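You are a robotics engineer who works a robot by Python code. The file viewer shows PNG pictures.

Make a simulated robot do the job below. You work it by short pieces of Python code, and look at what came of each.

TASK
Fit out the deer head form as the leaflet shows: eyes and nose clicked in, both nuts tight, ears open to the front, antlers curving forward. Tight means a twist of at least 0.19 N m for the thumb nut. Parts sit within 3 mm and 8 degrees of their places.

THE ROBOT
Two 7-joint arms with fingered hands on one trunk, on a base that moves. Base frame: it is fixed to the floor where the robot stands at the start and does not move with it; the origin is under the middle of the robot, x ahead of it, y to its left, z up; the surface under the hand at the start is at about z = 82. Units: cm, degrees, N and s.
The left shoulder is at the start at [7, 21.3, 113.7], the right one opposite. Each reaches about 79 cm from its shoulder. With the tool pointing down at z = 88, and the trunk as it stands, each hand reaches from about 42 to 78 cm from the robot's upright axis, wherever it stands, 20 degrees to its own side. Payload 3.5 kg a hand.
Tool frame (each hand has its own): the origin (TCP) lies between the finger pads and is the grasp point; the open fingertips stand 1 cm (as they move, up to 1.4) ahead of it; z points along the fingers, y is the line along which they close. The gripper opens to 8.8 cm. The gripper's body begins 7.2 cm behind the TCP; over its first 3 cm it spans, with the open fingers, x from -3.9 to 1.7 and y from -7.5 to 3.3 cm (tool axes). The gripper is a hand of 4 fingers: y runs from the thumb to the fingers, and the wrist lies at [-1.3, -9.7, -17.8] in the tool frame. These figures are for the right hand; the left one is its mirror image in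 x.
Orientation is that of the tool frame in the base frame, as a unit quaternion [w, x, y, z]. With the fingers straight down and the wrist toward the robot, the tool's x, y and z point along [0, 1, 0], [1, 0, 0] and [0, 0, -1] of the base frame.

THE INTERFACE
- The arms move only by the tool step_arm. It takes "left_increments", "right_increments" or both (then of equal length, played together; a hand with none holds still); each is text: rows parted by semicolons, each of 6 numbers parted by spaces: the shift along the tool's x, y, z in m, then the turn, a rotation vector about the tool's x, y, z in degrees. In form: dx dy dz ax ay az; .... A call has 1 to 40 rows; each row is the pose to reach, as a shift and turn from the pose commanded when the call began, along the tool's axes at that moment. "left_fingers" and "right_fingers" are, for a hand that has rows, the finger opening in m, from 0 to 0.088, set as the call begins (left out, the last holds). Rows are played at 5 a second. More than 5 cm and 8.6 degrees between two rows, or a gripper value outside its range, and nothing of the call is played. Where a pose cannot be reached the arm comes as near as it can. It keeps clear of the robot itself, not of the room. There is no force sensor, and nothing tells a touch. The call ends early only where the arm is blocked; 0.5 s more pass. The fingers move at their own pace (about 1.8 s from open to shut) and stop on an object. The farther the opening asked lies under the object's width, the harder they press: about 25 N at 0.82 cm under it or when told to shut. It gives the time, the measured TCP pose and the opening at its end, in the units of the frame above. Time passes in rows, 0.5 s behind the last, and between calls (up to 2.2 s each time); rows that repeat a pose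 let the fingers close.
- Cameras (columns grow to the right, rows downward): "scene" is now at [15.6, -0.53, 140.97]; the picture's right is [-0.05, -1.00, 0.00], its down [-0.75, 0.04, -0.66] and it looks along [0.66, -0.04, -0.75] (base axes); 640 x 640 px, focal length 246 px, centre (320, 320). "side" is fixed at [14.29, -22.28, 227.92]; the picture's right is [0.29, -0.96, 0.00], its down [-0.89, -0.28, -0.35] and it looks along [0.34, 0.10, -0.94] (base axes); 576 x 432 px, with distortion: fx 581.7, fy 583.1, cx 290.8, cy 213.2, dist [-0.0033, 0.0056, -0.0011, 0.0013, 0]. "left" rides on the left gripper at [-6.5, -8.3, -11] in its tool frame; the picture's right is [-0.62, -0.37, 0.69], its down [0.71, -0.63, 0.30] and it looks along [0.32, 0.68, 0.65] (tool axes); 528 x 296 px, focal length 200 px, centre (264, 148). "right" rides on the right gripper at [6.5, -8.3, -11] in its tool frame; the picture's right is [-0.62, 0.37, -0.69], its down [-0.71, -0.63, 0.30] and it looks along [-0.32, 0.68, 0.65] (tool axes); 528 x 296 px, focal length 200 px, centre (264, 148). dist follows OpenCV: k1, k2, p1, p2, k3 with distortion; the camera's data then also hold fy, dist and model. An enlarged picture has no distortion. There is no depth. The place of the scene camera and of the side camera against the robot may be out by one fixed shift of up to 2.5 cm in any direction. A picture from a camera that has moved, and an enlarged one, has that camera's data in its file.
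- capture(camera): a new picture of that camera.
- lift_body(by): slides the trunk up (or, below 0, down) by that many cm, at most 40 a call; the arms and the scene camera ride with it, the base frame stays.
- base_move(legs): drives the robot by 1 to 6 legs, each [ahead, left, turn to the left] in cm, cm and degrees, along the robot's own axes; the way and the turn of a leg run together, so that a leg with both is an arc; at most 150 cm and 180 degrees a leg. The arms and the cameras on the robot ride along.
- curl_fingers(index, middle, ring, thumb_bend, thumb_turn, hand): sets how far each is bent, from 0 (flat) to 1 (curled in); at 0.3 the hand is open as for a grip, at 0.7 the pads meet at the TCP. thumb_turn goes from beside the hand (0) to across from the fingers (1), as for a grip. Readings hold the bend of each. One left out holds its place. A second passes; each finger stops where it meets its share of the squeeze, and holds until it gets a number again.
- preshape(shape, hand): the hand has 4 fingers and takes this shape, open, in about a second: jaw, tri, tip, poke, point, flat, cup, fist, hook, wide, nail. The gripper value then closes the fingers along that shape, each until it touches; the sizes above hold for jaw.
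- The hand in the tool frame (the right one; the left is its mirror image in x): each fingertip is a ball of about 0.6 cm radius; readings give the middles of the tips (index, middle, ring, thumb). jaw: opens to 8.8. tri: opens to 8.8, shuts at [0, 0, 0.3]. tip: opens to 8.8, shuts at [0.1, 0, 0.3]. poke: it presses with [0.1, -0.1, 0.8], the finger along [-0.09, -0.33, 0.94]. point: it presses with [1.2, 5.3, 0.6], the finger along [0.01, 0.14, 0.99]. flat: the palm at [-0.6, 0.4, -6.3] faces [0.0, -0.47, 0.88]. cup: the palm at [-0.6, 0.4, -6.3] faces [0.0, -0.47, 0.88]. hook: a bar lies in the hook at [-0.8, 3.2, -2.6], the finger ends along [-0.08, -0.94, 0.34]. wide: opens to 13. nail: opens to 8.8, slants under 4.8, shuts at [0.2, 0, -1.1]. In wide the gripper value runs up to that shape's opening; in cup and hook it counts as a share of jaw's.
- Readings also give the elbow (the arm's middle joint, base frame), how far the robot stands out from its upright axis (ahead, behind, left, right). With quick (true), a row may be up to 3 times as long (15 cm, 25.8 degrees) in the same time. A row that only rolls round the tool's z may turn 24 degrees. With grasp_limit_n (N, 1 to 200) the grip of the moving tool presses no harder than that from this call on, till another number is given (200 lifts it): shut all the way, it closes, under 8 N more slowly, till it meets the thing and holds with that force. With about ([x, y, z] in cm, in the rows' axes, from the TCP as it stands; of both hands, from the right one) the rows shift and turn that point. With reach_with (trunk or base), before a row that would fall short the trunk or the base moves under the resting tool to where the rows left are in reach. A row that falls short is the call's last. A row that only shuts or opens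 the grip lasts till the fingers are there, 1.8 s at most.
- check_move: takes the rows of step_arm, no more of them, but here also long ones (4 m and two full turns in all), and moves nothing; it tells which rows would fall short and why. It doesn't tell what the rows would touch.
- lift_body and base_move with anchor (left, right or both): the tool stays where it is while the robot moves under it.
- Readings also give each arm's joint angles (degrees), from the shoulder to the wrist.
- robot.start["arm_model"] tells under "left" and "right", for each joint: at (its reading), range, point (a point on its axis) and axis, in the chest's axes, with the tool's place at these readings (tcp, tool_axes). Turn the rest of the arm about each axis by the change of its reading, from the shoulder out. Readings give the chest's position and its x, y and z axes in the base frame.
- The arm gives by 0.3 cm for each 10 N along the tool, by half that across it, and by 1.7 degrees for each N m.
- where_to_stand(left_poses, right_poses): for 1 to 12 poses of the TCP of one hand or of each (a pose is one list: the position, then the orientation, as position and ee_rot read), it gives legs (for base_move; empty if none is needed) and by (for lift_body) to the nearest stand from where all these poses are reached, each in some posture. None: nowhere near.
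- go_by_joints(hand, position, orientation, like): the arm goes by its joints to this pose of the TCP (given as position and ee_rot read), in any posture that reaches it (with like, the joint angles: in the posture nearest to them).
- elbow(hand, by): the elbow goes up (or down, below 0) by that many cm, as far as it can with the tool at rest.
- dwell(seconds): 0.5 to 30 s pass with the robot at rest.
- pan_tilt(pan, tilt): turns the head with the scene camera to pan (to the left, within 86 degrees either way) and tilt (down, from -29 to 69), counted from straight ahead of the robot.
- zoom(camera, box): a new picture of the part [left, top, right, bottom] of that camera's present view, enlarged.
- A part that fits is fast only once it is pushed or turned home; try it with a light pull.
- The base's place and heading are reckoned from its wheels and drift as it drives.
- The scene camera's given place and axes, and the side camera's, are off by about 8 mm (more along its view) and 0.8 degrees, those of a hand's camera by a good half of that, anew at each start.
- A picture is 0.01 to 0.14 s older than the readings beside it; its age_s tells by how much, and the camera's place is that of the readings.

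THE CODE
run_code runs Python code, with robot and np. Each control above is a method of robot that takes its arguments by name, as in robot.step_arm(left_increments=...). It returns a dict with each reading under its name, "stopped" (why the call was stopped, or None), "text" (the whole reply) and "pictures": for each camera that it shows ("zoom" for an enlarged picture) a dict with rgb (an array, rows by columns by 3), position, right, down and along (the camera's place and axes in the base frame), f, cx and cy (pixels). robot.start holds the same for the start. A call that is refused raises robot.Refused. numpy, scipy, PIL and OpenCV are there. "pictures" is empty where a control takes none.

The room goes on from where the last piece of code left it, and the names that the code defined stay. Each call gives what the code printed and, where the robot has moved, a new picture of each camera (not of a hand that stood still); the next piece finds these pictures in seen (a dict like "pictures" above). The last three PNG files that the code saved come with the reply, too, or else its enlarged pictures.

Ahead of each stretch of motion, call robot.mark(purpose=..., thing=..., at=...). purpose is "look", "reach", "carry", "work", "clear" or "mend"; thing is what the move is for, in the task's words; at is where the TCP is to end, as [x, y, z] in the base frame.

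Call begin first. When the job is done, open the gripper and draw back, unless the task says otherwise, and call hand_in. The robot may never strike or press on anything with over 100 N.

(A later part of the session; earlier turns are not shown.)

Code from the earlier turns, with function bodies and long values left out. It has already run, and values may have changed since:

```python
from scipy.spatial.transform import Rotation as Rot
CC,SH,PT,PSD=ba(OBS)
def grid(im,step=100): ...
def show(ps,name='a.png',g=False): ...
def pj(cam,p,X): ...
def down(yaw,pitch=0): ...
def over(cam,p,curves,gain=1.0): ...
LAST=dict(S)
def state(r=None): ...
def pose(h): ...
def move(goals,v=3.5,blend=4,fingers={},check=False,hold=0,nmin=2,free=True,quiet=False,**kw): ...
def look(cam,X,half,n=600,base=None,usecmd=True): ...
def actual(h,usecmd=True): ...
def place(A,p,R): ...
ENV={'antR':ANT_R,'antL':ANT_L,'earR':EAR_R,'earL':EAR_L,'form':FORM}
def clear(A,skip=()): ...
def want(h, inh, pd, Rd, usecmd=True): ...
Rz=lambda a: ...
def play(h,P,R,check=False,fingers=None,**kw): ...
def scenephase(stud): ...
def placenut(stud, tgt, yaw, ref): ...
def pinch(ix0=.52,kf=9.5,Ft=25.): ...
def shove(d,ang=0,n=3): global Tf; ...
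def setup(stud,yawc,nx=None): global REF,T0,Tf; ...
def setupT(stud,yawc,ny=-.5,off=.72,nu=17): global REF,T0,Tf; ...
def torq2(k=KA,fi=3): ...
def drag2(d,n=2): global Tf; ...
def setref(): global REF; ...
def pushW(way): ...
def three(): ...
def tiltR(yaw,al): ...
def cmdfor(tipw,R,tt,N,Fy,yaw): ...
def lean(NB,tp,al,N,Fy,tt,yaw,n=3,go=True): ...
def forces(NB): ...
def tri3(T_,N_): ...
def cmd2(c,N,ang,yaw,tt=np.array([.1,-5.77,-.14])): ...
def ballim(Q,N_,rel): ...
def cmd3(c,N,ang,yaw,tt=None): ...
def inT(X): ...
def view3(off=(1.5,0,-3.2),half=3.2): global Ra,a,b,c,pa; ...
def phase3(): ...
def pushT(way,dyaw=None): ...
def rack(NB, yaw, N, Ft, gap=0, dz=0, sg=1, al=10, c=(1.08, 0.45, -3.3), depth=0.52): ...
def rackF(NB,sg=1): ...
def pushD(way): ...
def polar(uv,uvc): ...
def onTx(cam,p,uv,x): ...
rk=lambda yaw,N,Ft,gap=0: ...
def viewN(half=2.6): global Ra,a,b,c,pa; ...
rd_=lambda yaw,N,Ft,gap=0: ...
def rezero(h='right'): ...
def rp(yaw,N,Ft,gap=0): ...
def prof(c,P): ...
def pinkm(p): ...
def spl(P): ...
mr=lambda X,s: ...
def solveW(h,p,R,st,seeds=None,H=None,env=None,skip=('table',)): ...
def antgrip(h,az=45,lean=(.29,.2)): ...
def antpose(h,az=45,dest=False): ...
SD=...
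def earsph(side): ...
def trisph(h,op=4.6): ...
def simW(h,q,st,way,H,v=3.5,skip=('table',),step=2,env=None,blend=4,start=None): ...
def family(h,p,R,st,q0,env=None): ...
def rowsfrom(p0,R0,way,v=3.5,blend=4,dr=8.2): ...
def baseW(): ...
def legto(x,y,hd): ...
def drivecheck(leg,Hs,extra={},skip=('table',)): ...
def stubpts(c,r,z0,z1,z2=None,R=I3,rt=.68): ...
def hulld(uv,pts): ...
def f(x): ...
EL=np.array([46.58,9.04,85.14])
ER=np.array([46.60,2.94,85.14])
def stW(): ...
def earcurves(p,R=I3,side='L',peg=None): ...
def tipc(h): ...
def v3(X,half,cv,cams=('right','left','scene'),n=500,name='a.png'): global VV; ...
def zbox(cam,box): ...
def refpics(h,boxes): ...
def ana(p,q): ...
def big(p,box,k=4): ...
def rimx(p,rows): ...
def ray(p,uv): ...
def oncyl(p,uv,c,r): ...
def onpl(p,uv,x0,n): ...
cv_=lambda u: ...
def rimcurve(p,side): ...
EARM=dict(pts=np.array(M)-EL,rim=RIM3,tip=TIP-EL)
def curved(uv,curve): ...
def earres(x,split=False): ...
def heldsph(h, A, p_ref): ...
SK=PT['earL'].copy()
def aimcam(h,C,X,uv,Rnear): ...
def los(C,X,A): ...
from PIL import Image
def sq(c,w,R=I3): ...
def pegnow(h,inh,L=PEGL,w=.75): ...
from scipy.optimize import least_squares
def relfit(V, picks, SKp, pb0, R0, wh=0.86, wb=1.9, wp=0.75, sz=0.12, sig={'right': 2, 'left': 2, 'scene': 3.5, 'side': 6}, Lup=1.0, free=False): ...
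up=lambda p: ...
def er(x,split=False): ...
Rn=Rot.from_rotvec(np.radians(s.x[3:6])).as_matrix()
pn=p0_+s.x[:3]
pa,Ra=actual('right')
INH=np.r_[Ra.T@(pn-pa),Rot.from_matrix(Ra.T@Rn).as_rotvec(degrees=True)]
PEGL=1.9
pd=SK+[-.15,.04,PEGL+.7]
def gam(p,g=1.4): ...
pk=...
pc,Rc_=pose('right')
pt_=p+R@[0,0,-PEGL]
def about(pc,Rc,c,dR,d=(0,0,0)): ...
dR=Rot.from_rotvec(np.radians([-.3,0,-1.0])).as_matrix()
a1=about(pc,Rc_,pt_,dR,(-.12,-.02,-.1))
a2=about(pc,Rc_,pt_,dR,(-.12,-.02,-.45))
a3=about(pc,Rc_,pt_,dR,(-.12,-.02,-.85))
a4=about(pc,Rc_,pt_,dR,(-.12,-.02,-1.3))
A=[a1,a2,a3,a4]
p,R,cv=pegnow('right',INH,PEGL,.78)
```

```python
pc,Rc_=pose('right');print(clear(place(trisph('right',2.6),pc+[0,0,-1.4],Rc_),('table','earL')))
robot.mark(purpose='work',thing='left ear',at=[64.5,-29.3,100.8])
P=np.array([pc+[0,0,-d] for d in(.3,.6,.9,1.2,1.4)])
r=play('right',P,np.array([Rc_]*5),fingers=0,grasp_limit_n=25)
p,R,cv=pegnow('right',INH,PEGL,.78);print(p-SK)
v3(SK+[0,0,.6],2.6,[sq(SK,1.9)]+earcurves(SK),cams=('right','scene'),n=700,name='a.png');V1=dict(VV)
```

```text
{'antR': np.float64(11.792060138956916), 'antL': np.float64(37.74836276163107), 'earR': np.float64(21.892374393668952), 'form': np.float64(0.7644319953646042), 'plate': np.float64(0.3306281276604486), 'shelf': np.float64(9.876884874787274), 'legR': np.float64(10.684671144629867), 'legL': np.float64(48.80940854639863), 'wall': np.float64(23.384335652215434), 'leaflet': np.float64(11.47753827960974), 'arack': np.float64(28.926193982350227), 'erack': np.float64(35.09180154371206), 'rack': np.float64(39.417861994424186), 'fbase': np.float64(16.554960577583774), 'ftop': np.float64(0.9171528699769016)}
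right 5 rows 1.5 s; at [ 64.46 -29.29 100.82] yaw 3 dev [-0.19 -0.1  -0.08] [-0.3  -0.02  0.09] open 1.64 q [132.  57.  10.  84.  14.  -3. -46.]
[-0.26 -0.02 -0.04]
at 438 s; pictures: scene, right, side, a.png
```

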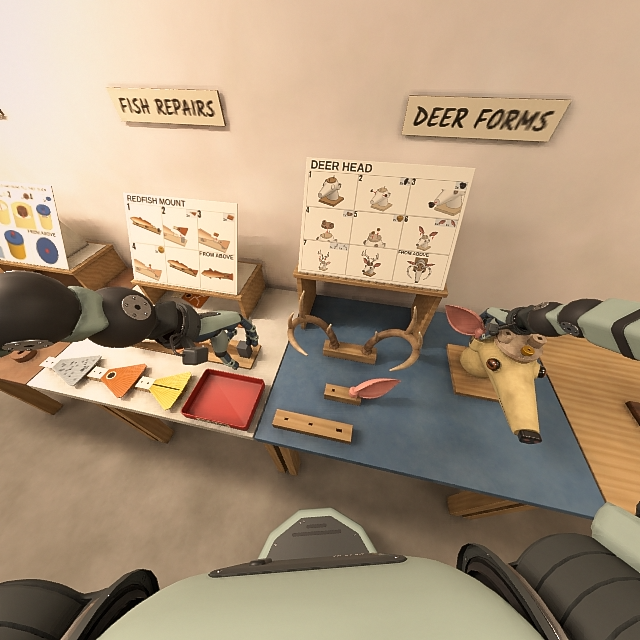

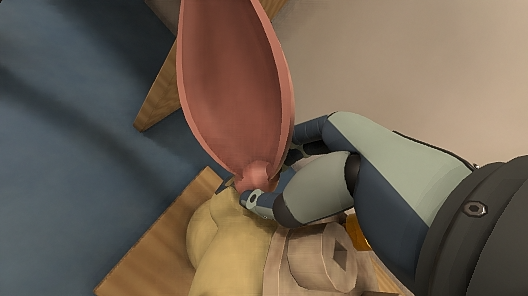

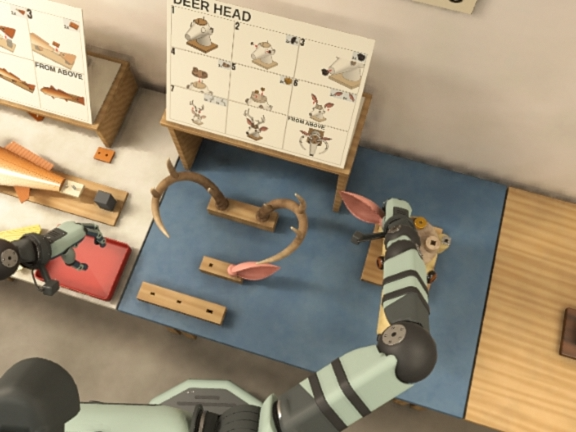

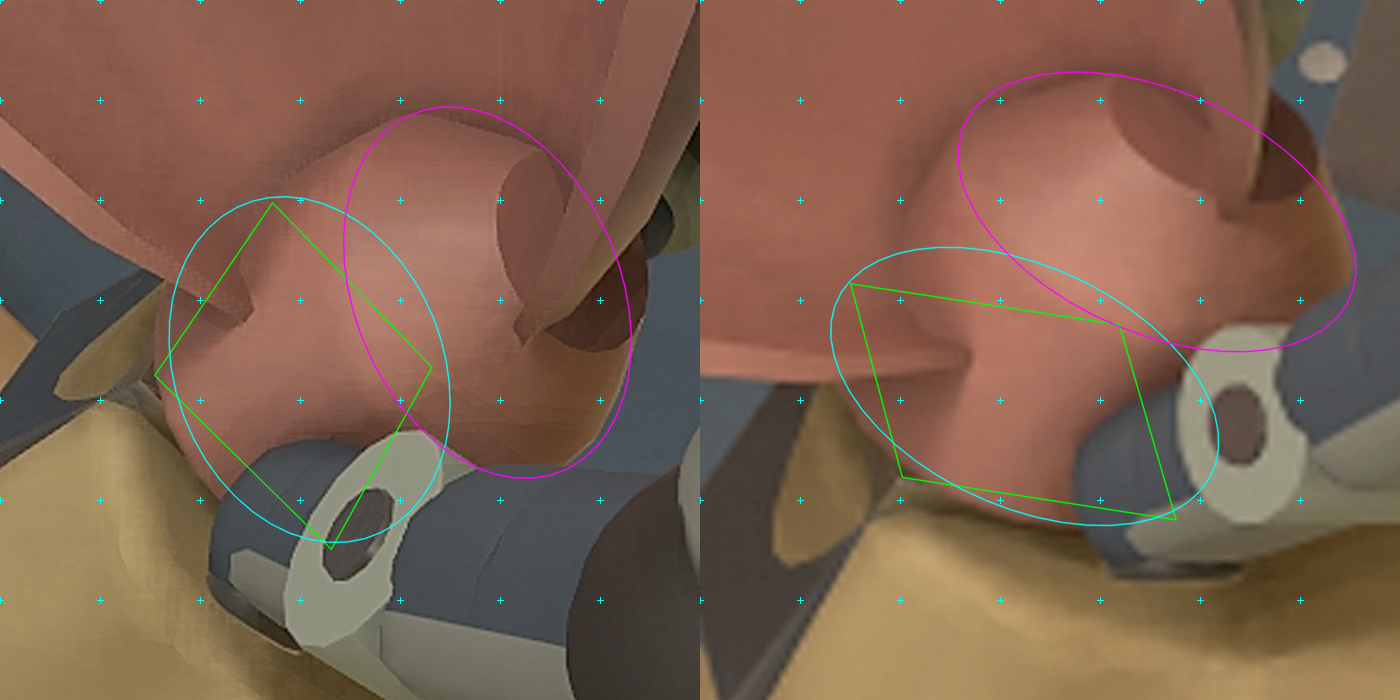

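```python
pc,Rc_=pose('right')
P=np.array([pc+[0,0,-d] for d in(.2,.4)])
r=play('right',P,np.array([Rc_]*2))
v3(SK+[0,0,.6],2.6,[sq(SK,1.9)]+earcurves(SK),cams=('right','scene'),n=700,name='b.png');V2=dict(VV)
tipw=SK+EARM['tip'];B1=look('scene',tipw,2.5,400);B2=look('side',tipw,2.5,400)
im1=np.vstack([grid(over('scene',B1,[tipw],1.3))[25:375],grid(over('side',B2,[tipw],1.3))[25:375]])
Image.fromarray(np.hstack([ana(V1['scene'],V2['scene']),im1])).save('a.png')
```

```text
right 2 rows 0.7 s; at [ 64.46 -29.29 100.42] yaw 3 dev [-0.24  0.07 -0.43] [-0.7  -0.11  0.07] open 1.63 q [131.  57.  10.  84.  13.  -3. -46.]
at 438 s; pictures: scene, side, b.png, a.png
```

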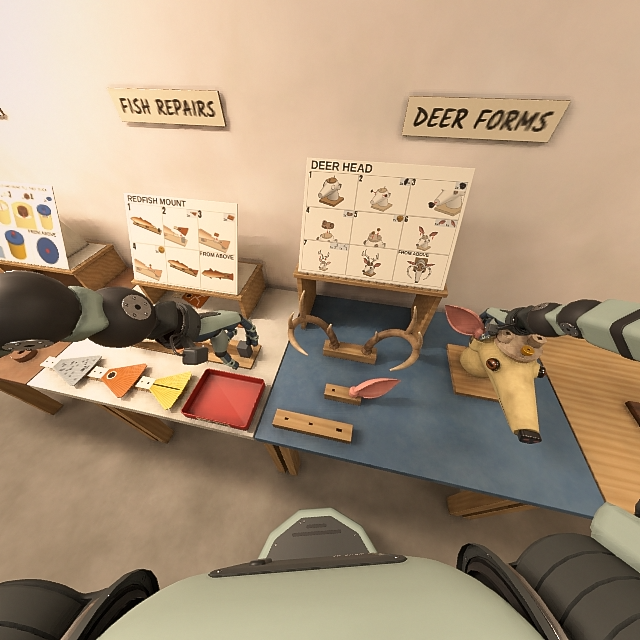

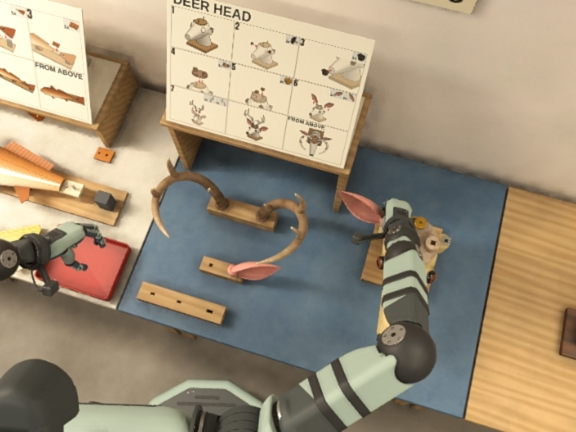

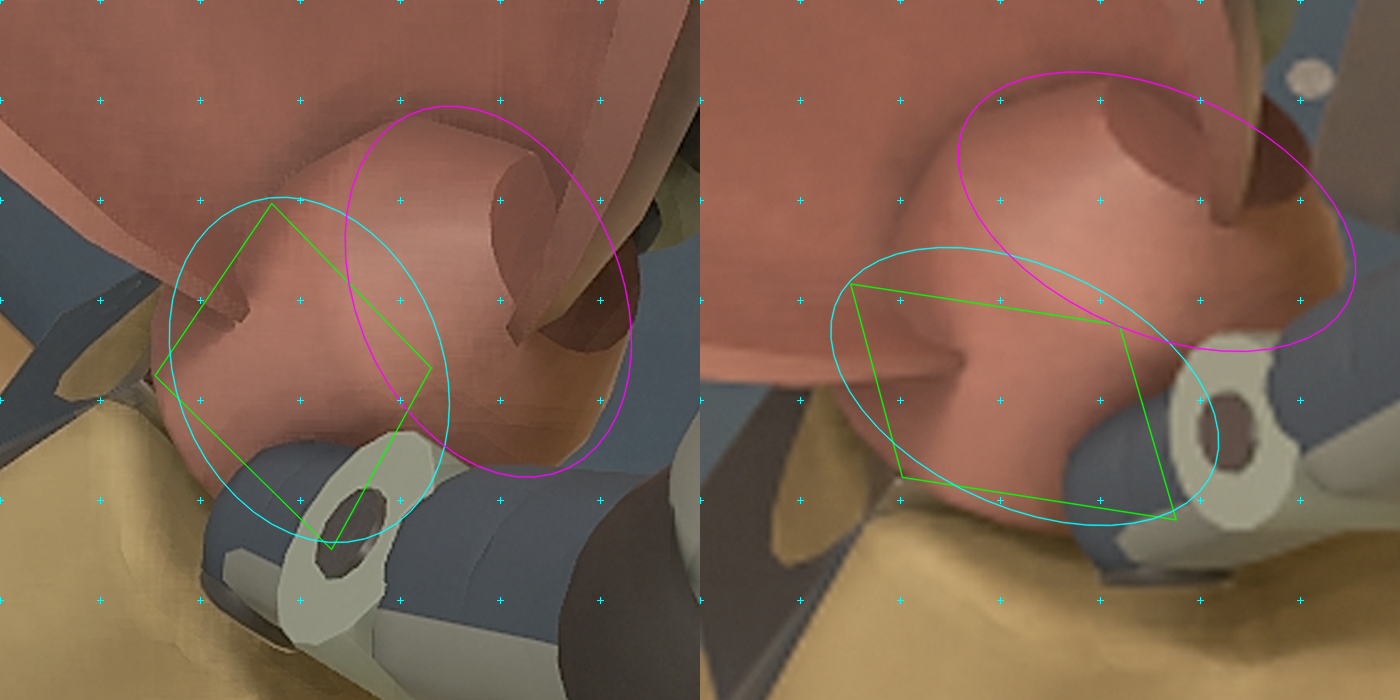

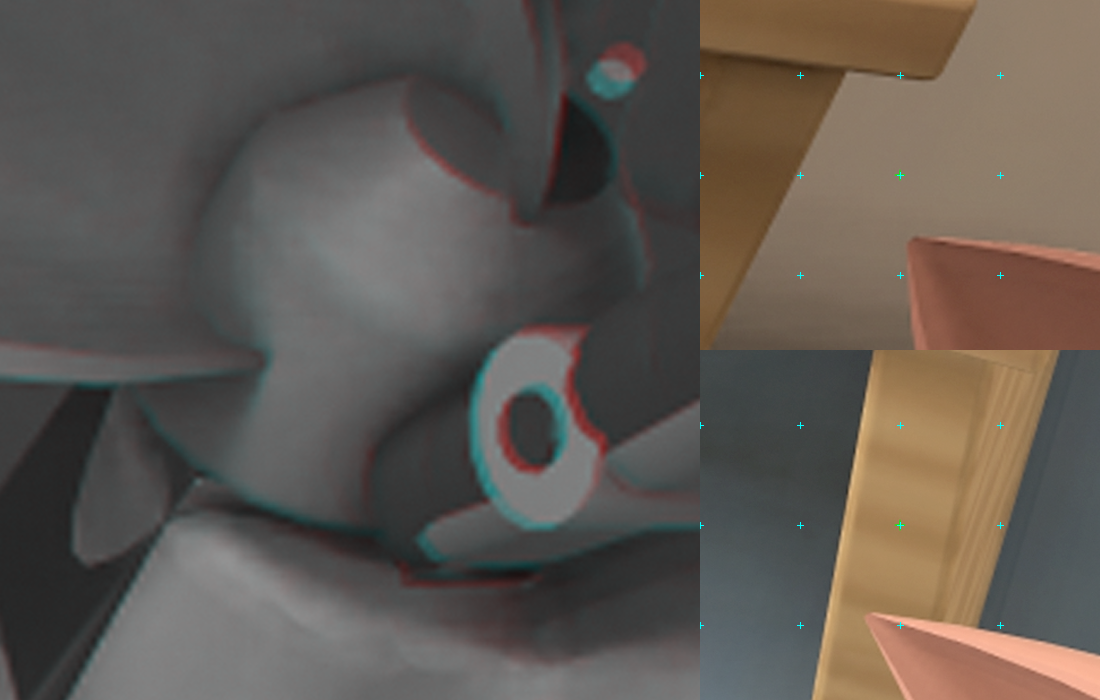

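```python
def earfit(obs_,base,mir=1,x0=np.zeros(6),sp=(.05,.05,.2)):
    M=np.array([1,mir,1.])
    def er(x):
        R=Rot.from_rotvec(np.radians(x[3:6])).as_matrix();T=lambda X:(np.atleast_2d(X)*M)@R.T+base+x[:3]
        return np.r_[np.concatenate([((pj(c,p_,T(X))-np.array(uv)+np.array(sh))/sg).ravel() for c,p_,X,uv,sg,sh in obs_]),x[:3]/np.array(sp),x[3:]/5]
    s=least_squares(er,x0);print('offset',np.round(s.x[:3],2),'turn',np.round(s.x[3:],1),'+-',np.round(np.sqrt(np.diag(np.linalg.inv(s.jac.T@s.jac))),2));print(np.round(s.fun,1));return s.x
x=earfit([('scene',B1,EARM['tip'],(213,263),8,(0,0)),('side',B2,EARM['tip'],(168,290),10,(0,0)),
 ('right',V2['right'],EARM['pts'][:4],[(235,328),(250,313),(518,347),(506,328)],3,(-10,4)),('scene',V2['scene'],EARM['pts'][[1,2]],[(263,352),(525,226)],6,(-6,3))],SK)
```

```text
offset [-0.02  0.04 -0.22] turn [1.2 0.7 6.4] +- [0.04 0.03 0.06 0.47 0.81 0.66]
[-0.4  0.5  0.3 -0.3  1.1 -0.6 -0.2 -0.4  0.  -0.5  0.   0.4  0.3  1.3  0.1  1.3 -0.5  0.8 -1.1  0.2  0.1  1.3]
at 438 s; pictures: none, as the robot has not moved
```

```python
pc,Rc_=pose('right');c0=SK+[-.2,-.03,0]
A=[about(pc,Rc_,c0,Rz(-a),(0,-.04,dz)) for a,dz in((2,.05),(4,.1),(5.5,.1))]
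print(clear(place(trisph('right',2.4),A[-1][0]+[.2,0,.3],A[-1][1]),('table','earL')))
r=play('right',np.array([a[0] for a in A]),np.array([a[1] for a in A]))
v3(SK+[0,0,.6],2.6,[sq(SK,1.9)]+earcurves(SK),cams=('right','scene'),n=700,name='b.png');V2=dict(VV)
B1=look('scene',tipw,2.5,400);B2=look('side',tipw,2.5,400)
im1=np.hstack([grid(over('scene',B1,[tipw],1.3)),grid(over('side',B2,[tipw],1.3))])
Image.fromarray(im1).save('a.png')
```

```text
{'antR': np.float64(11.005870739550627), 'antL': np.float64(36.80124049936855), 'earR': np.float64(21.556671967206512), 'form': np.float64(0.8287834853743594), 'plate': np.float64(0.28757894740135503), 'shelf': np.float64(9.98272340725909), 'legR': np.float64(10.969976114637927), 'legL': np.float64(47.71662468336917), 'wall': np.float64(23.283217006629236), 'leaflet': np.float64(11.566429913567601), 'arack': np.float64(29.122585223944256), 'erack': np.float64(34.65316212413764), 'rack': np.float64(39.19339671608772), 'fbase': np.float64(16.558298394393976), 'ftop': np.float64(0.7322310489053867)}
right 3 rows 0.8 s; at [ 64.45 -29.33 100.52] yaw -3 dev [-0.18  0.1  -0.32] [-0.41 -0.06 -0.31] open 1.71 q [131.  56.  10.  85.  16.   0. -41.]
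at 439 s; pictures: scene, right, side, b.png, a.png
```

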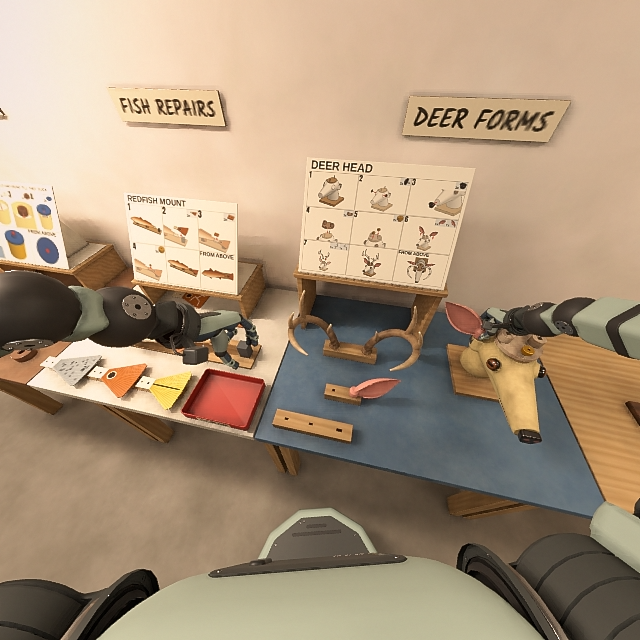

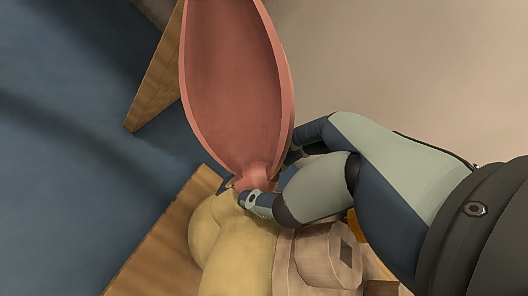

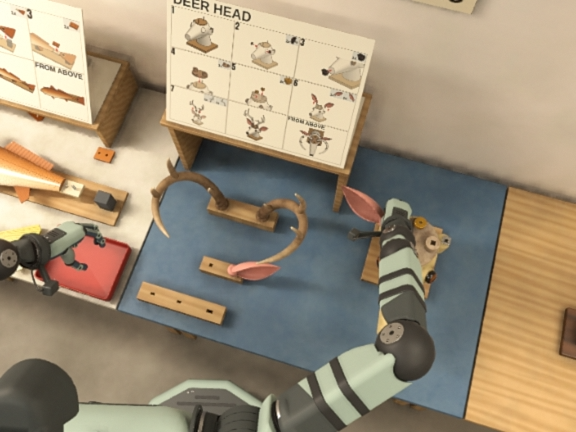

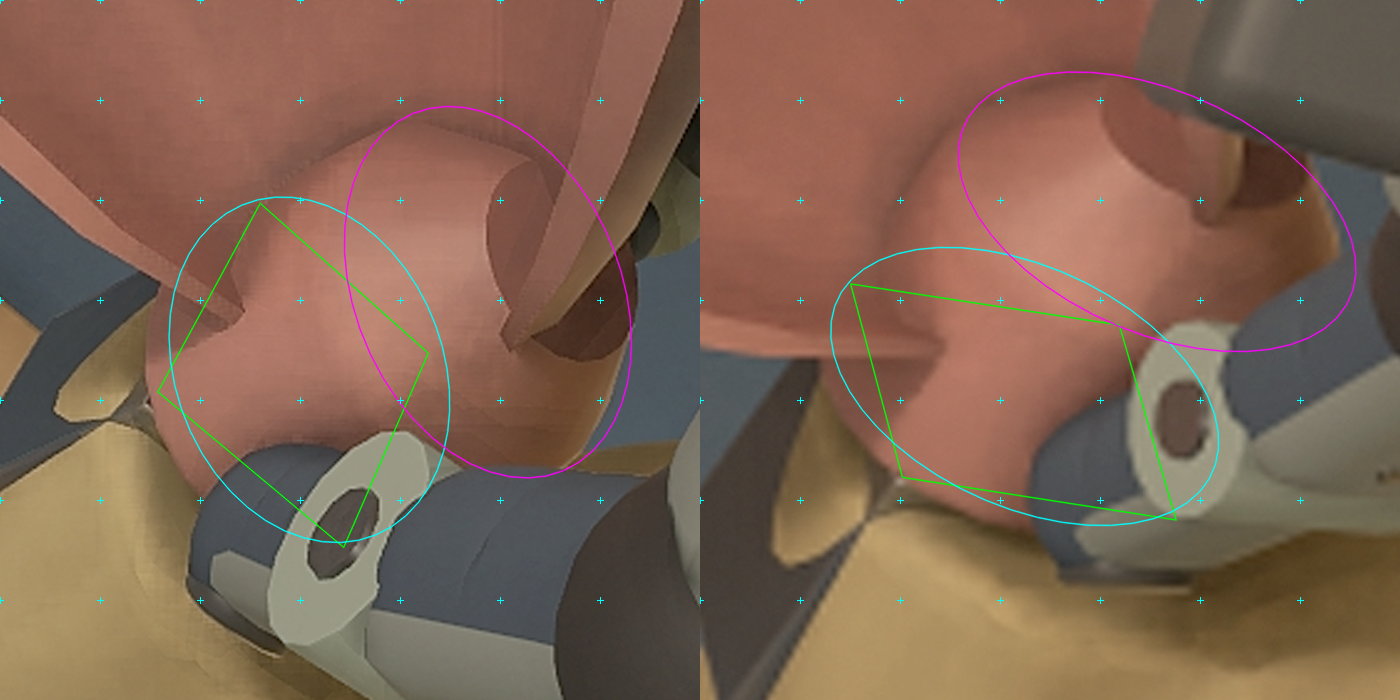

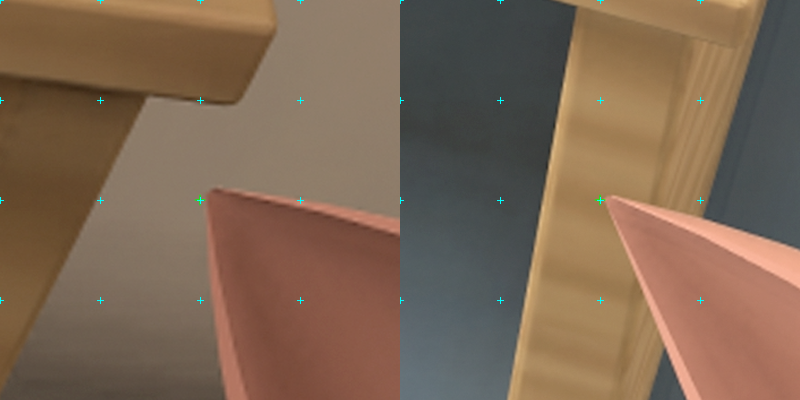

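```python
z1=robot.zoom(camera='scene',box=[345,168,425,228])['pictures']['zoom'];z2=robot.zoom(camera='scene',box=[385,205,465,265])['pictures']['zoom'];z3=robot.zoom(camera='scene',box=[295,225,375,285])['pictures']['zoom'];z4=robot.zoom(camera='scene',box=[405,165,485,225])['pictures']['zoom']
print(z1['rgb'].shape)
Image.fromarray(np.vstack([np.hstack([z1['rgb'],z4['rgb']]),np.hstack([z2['rgb'],z3['rgb']])])).save('a.png')
```

```text
(640, 640, 3)
at 439 s; pictures: a.png
```

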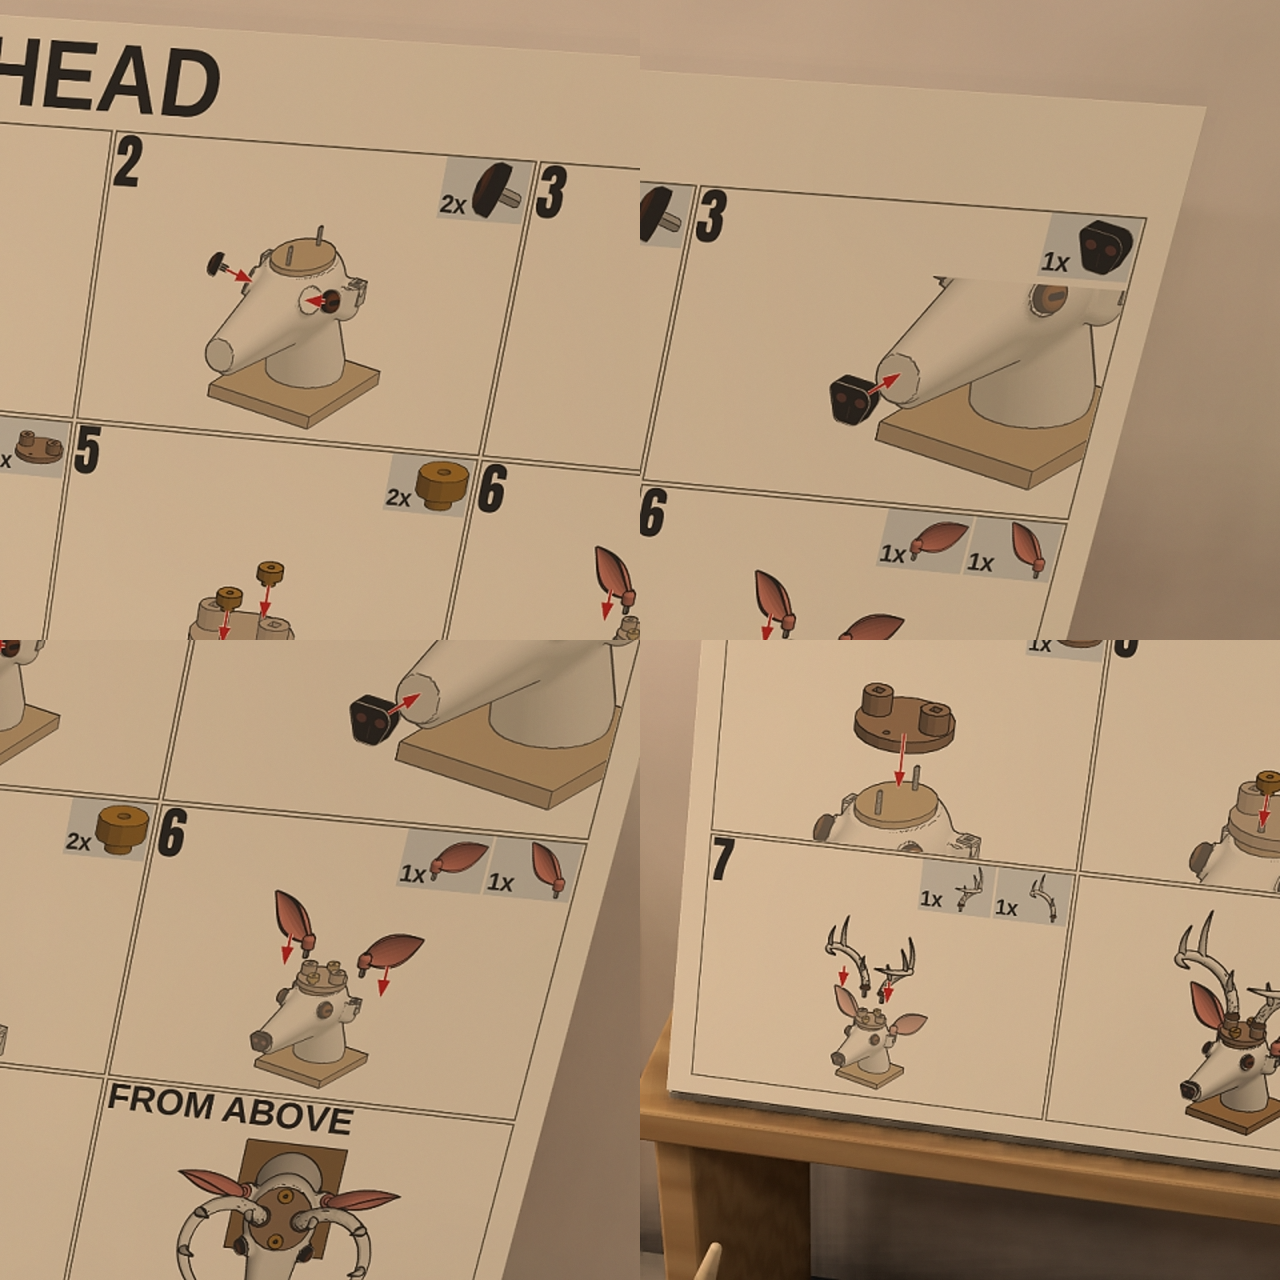

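```python
pc,Rc_=pose('right')
P=np.array([pc+[0,0,-d] for d in(.2,.4,.4)])
r=play('right',P,np.array([Rc_]*3))
v3(SK+[0,0,.6],2.6,[sq(SK,1.9)],cams=('right','scene'),n=700,name='b.png');V3=dict(VV)
P=np.array([pc+[0,0,d] for d in(0,.3,.55,.7)])
r=play('right',P,np.array([Rc_]*4),fingers=0,grasp_limit_n=5)
v3(SK+[0,0,.6],2.6,[sq(SK,1.9)],cams=('right','scene'),n=700,name='b.png');V4=dict(VV)
Image.fromarray(np.hstack([ana(V2['scene'],V3['scene']),ana(V3['scene'],V4['scene'])])).save('a.png')
```

```text
right 3 rows 0.6 s; at [ 64.45 -29.33 100.12] yaw -3 dev [-0.14  0.14 -0.7 ] [-0.48 -0.14 -0.39] open 1.74 q [131.  56.  11.  85.  16.   0. -41.]
right 4 rows 1.3 s; at [ 64.45 -29.33 101.22] yaw -3 dev [-0.07  0.01 -0.02] [-0.    0.01 -0.21] open 1.92 q [133.  56.  10.  86.  17.   0. -41.]
at 441 s; pictures: scene, right, side, b.png, a.png
```

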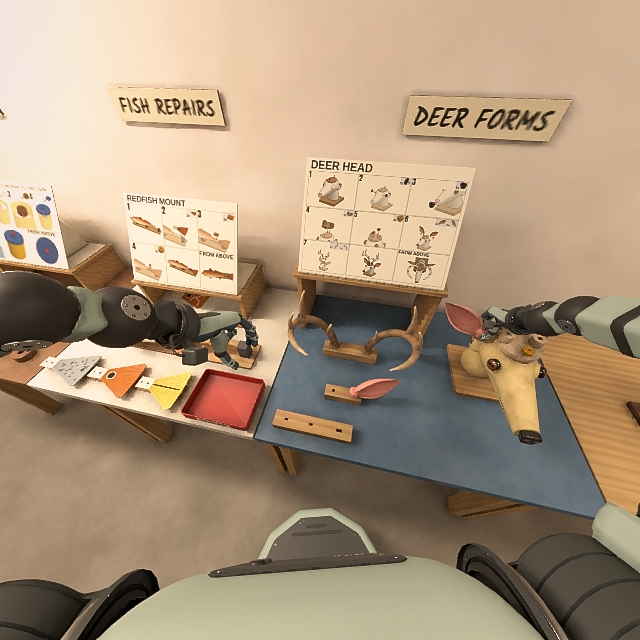

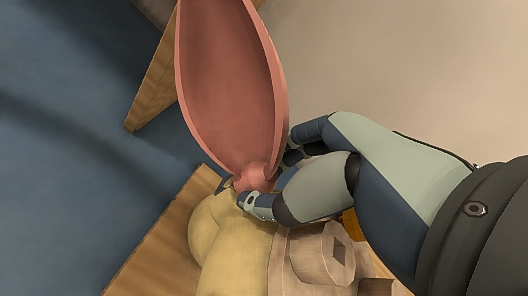

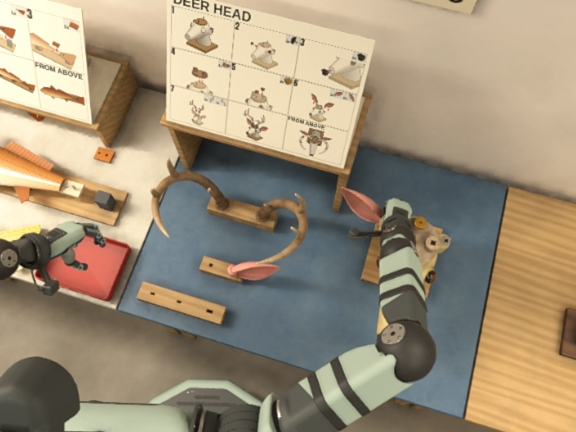

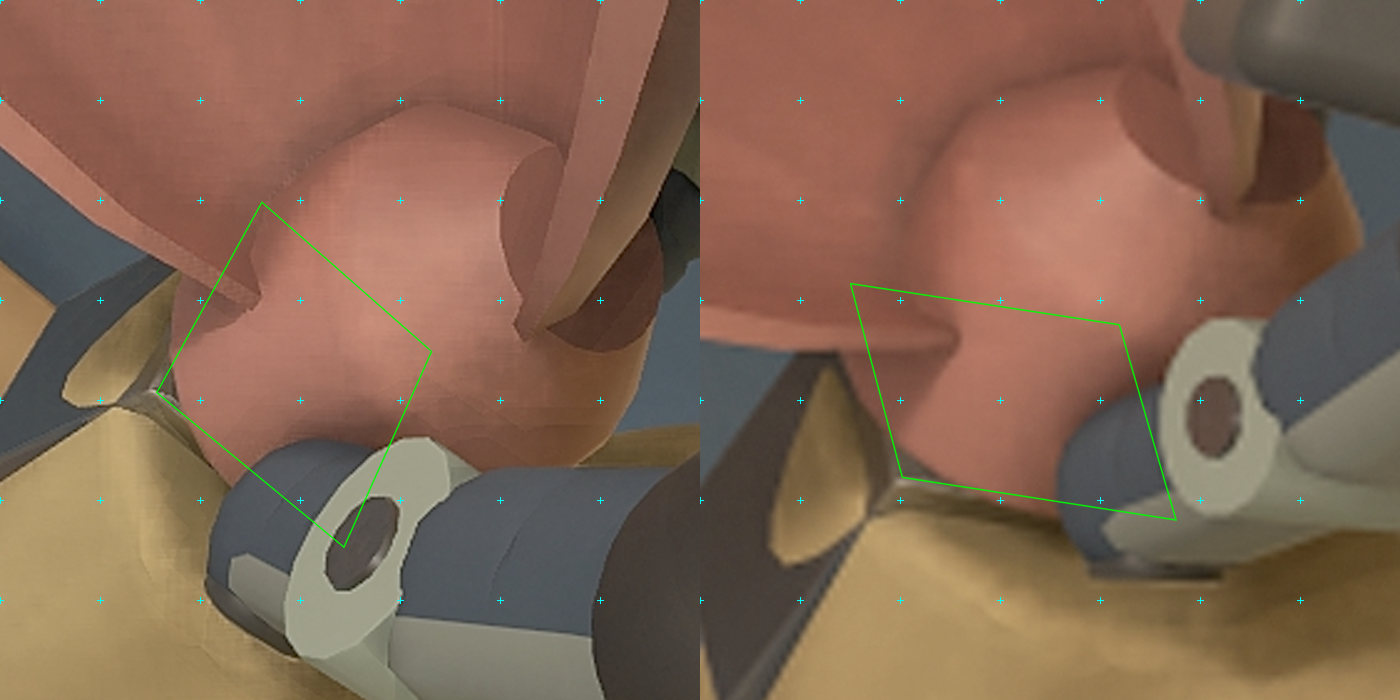

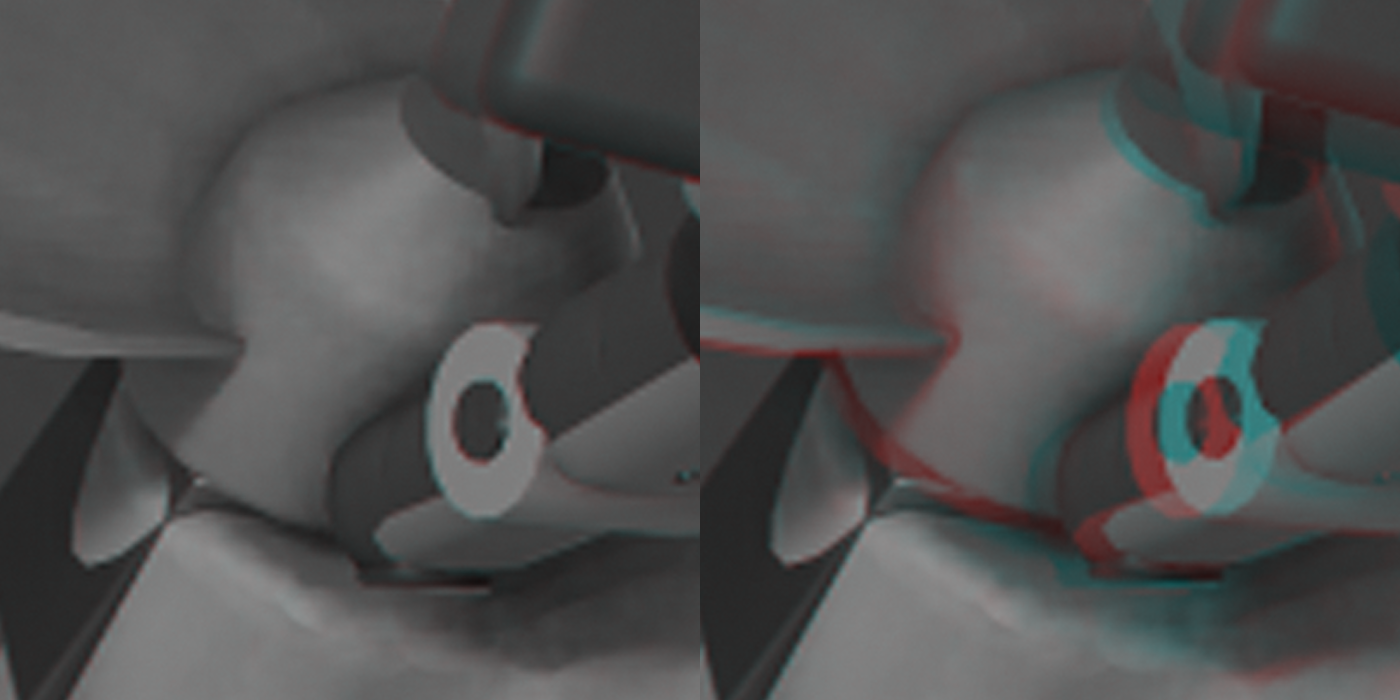

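```python
pc,Rc_=pose('right')
P=np.array([pc+[0,0,-d] for d in(.25,.5,.6)])
r=play('right',P,np.array([Rc_]*3))
robot.mark(purpose='clear',thing='left ear',at=[64.5,-29.0,106])
pc,Rc_=pose('right')
r=play('right',np.array([pc+[0,0,.1],pc+[0,0,.2],pc+[0,0,.3]]),np.array([Rc_]*3),fingers=4.6)
v3(SK+[0,0,.6],3.6,[sq(SK,1.9)]+earcurves(SK),cams=('right','scene'),n=700,name='b.png');V5=dict(VV)
B1=look('scene',tipw,2.5,400);B2=look('side',tipw,2.5,400)
Image.fromarray(np.hstack([grid(over('scene',B1,[tipw],1.3)),grid(over('side',B2,[tipw],1.3))])).save('a.png')
```

```text
right 3 rows 1.0 s; at [ 64.45 -29.33 100.62] yaw -3 dev [-0.06 -0.06 -0.36] [-0.32  0.02 -0.22] open 2.01 q [132.  56.  10.  86.  17.   1. -41.]
right 3 rows 1.1 s; at [ 64.45 -29.33 100.92] yaw -3 dev [-0.06 -0.07 -0.11] [-0.09 -0.07 -0.13] open 3.37 q [132.  56.  10.  86.  17.   0. -41.]
at 443 s; pictures: scene, right, side, b.png, a.png
```

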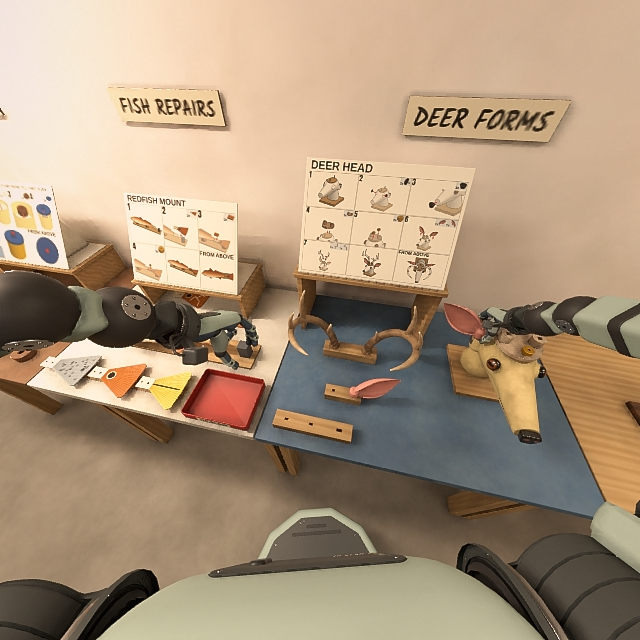

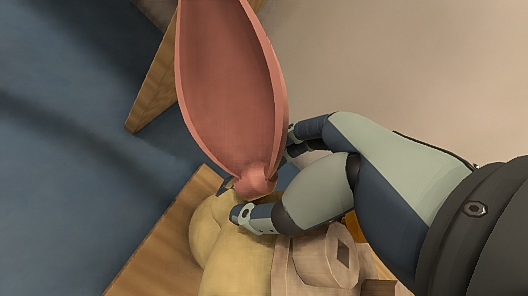

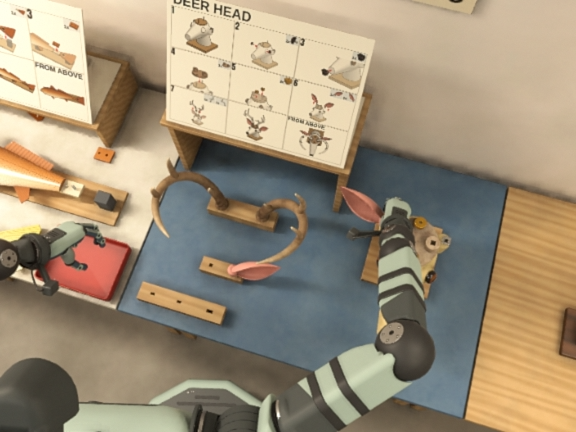

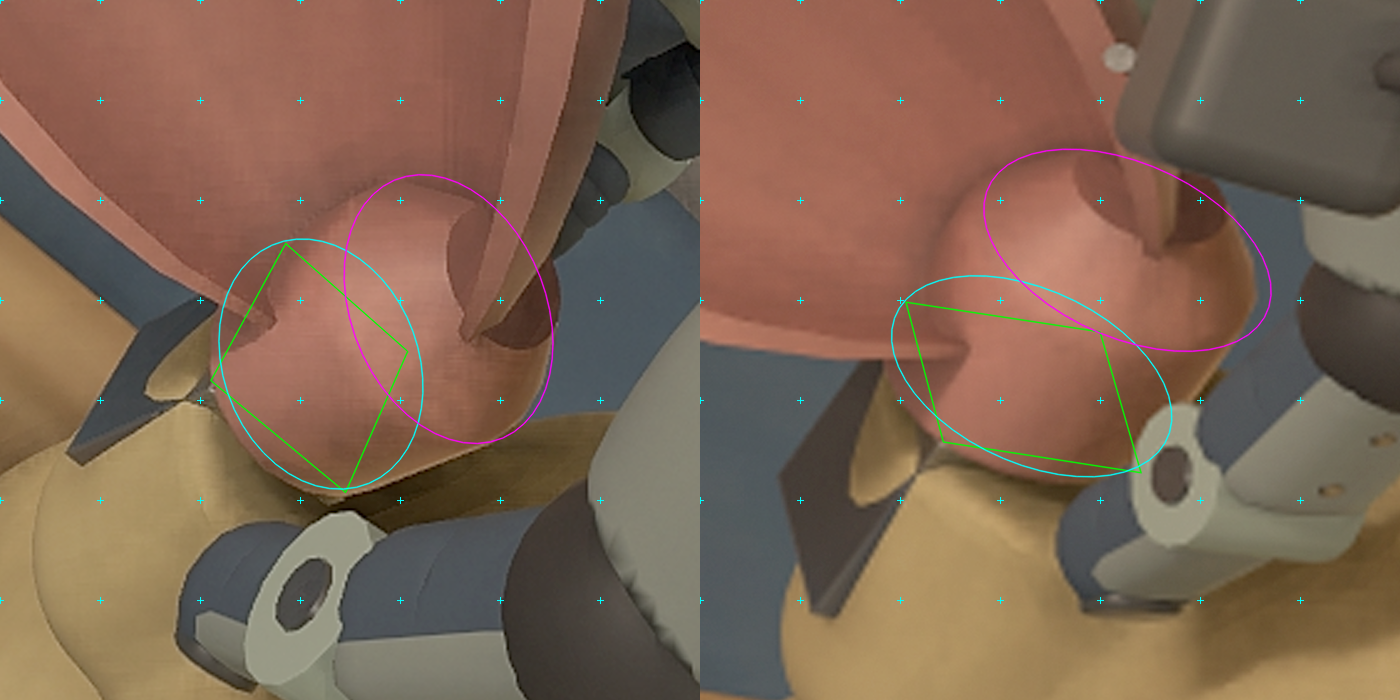

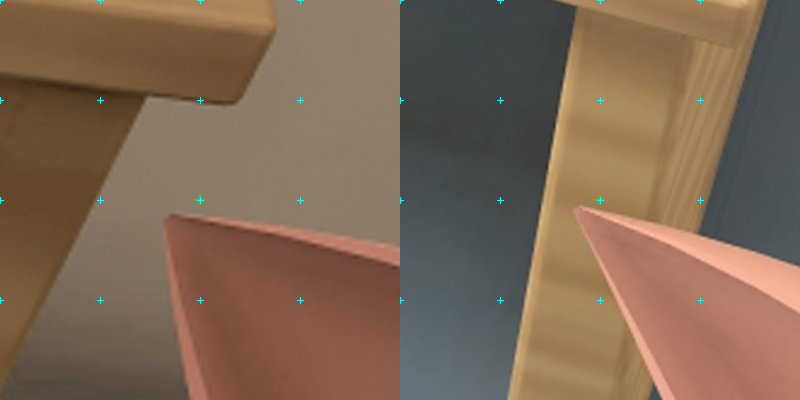

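```python
x=earfit([('scene',B1,EARM['tip'],(168,214),8,(0,0)),('side',B2,EARM['tip'],(177,207),10,(0,0)),
 ('right',V5['right'],EARM['pts'][:4],[(264,331),(275,319),(471,343),(460,331)],3,(-4,4)),('scene',V5['scene'],EARM['pts'][[1,2]],[(269,348),(459,259)],6,(-5,2))],SK)
state();print(LAST['right_fingertips'])
print({k:v.shape for k,v in ENV.items()});print(ENV['earL'][:5])
```

```text
offset [-0.04  0.03 -0.14] turn [-1.2  0.4 -0.1] +- [0.04 0.03 0.07 0.56 1.03 0.8 ]
[ 0.2  0.7  0.5 -0.1  1.4 -0.3  0.3  0.2 -1.3 -0.3 -0.4 -0.2  0.5 -0.4  0.5  0.4 -0.7  0.5 -0.7 -0.2  0.1 -0. ]
left [ 34.48  25.2  117.01] z [-0.044, -0.255, -0.966] y [0.985, -0.173, 0.001] open 4.05 q [147.8, 51.9, 50.3, 133.7, 40.4, -5.9, -25.5] elb [5.11, 50.04, 142.87]
right [ 64.45 -29.33 100.92] z [0.037, 0.074, -0.997] y [0.998, -0.044, 0.033] open 3.37 q [131.8, 55.9, 10.1, 85.5, 16.9, 0.3, -40.9] elb [30.2, -34.89, 136.35]
t 443.1 stopped None base [-2.69, 3.53, 15.3] chest [-2.07, 3.41, 127.22]
[[0.77, 2.53, 0.45], [-0.82, 2.3, 0.38], [-2.09, -0.42, -5.29], [-0.09, -2.34, 0.28]]
{'antR': (82, 4), 'antL': (82, 4), 'earR': (79, 4), 'earL': (79, 4), 'form': (47, 4), 'plate': (26, 4)}
[[46.65  9.   86.55  1.4 ]
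 [46.65  9.   86.65  1.4 ]
 [45.8   9.8  88.9   0.4 ]
 [45.93 10.43 89.67  0.4 ]
 [46.07 11.07 90.43  0.4 ]]
at 443 s; pictures: none, as the robot has not moved
```

```python
EARL0=ENV['earL'].copy();EARR0=ENV['earR'].copy()
ENV['earL']=EARL0+np.r_[SK+[0,0,-.14]-EL,0]
print(SD)
SKR=PT['earR'];print(SKR,ER)
HL=trisph('left',4.8)
def stand(bx,by,hd,z=127.): return (bx+.3,by+.1,z,hd)
print(stW(),baseW())
for nm,st in(('A',stW()),('B',stand(8,-35,-15)),('B2',stand(8,-30,-20)),('B3',stand(6,-28,-25)),('B4',stand(8,-33,-10))):
    print(nm)
    for k,(p_,R_) in dict(earpick=(ER+[0,0,1.45],down(0)),earup=(ER+[2,0,28],down(0)),earput=(SKR+[0,0,1.4],down(0)),antpick=antpose('left',70),antput=antpose('left',70,True)).items():
        print('  ',k,solveW('left',p_,R_,st,SD['left'],skip=('table','earR')))
```

```text
{'left': [[115, -9, 47, 89, 63, 5, 30], [74, 20, 78, 113, -6, 109, 2], [60, 40, 40, 110, -40, 30, -60], [120, 60, 0, 110, -50, 20, -80], [100, 10, 30, 90, 20, 30, 0]], 'right': [[115, -9, 47, 89, 63, 5, 30], [74, 20, 78, 113, -6, 109, 2], [60, 40, 40, 110, -40, 30, -60], [120, 60, 0, 110, -50, 20, -80], [100, 10, 30, 90, 20, 30, 0]]}
[ 64.72 -43.86  99.47] [46.6   2.94 85.14]
(np.float64(-1.6941293419762686), np.float64(3.1266198608514784), np.float64(127.22), np.float64(15.54860704931534)) (np.float64(-2.314644185361527), np.float64(3.243928552509718), np.float64(15.548607049315342))
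A
   earpick (19, array([ 59.,  -4.,  94.,  73.,  49.,  59., -58.]), array([ 25.,  28., 112.]), np.float64(8.8))
   earup (11, array([125., -12.,  69.,  84.,  60.,  -0.,  -5.]), array([ 24.,  23., 143.]), np.float64(26.9))
   earput None
   antpick None
   antput None
B
   earpick (26, array([122.,  60., -40., 118., -46.,  30., -68.]), array([ 39.,   6., 132.]), np.float64(8.9))
   earup (10, array([ 73., 124., 124., 134.,  65.,  -2., -57.]), array([ 14.,  12., 133.]), np.float64(26.9))
   earput (24, array([114.,   1.,  47.,  88.,  56.,  11.,  11.]), array([ 47., -25., 137.]), np.float64(10.0))
   antpick (30, array([ 42.,  68.,  64.,  63., -54., -15.,   5.]), array([ 35.,   7., 116.]), np.float64(3.5))
   antput (25, array([107.,  32.,  41., 119., -13.,  56.,  22.]), array([ 49.,  -9., 133.]), np.float64(8.6))
B2
   earpick (19, array([120.,  63., -40., 125., -52.,  38., -74.]), array([ 42.,  10., 131.]), np.float64(8.9))
   earup (1, array([ 70., 130., 127., 143.,  64.,  -0., -46.]), array([ 16.,  16., 134.]), np.float64(26.9))
   earput (22, array([113.,  -1.,  46.,  83.,  58.,   8.,  15.]), array([ 47., -24., 137.]), np.float64(10.0))
   antpick (34, array([ 30.,  74.,  80.,  76., -50., -10.,  -5.]), array([ 36.,  12., 117.]), np.float64(2.1))
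   antput (27, array([109.,  27.,  42., 117.,  -0.,  61.,  38.]), array([ 51., -10., 134.]), np.float64(8.6))
B3
   earpick (19, array([120.,  65., -42., 125., -53.,  40., -72.]), array([ 42.,   9., 131.]), np.float64(8.9))
   earup (0, array([ 70., 133., 127., 144.,  64.,   0., -44.]), array([ 16.,  17., 135.]), np.float64(26.9))
   earput (24, array([113.,   1.,  42.,  81.,  56.,   6.,  14.]), array([ 46., -25., 137.]), np.float64(10.0))
   antpick (18, array([152., 119.,  -9.,  82., -12., -20., -31.]), array([ 28.,  14., 113.]), np.float64(3.4))
   antput (29, array([110.,  30.,  41., 115.,   2.,  60.,  40.]), array([ 50., -10., 134.]), np.float64(8.6))
B4
   earpick (24, array([122.,  60., -28., 120., -34.,  33., -68.]), array([ 36.,  10., 132.]), np.float64(8.9))
   earup (8, array([146.,   1., -75., 136., -61.,   1., -37.]), array([ 36., -13., 151.]), np.float64(26.9))
   earput (18, array([107.,  -5.,  57.,  75.,  62.,  12.,   2.]), array([ 46., -23., 134.]), np.float64(10.0))
   antpick (36, array([ 51.,  63.,  59.,  67., -48., -13.,   1.]), array([ 34.,  10., 116.]), np.float64(3.0))
   antput (32, array([104.,  23.,  49., 112.,  -4.,  55.,  28.]), array([ 47.,  -8., 132.]), np.float64(8.6))
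at 443 s; pictures: none, as the robot has not moved
```

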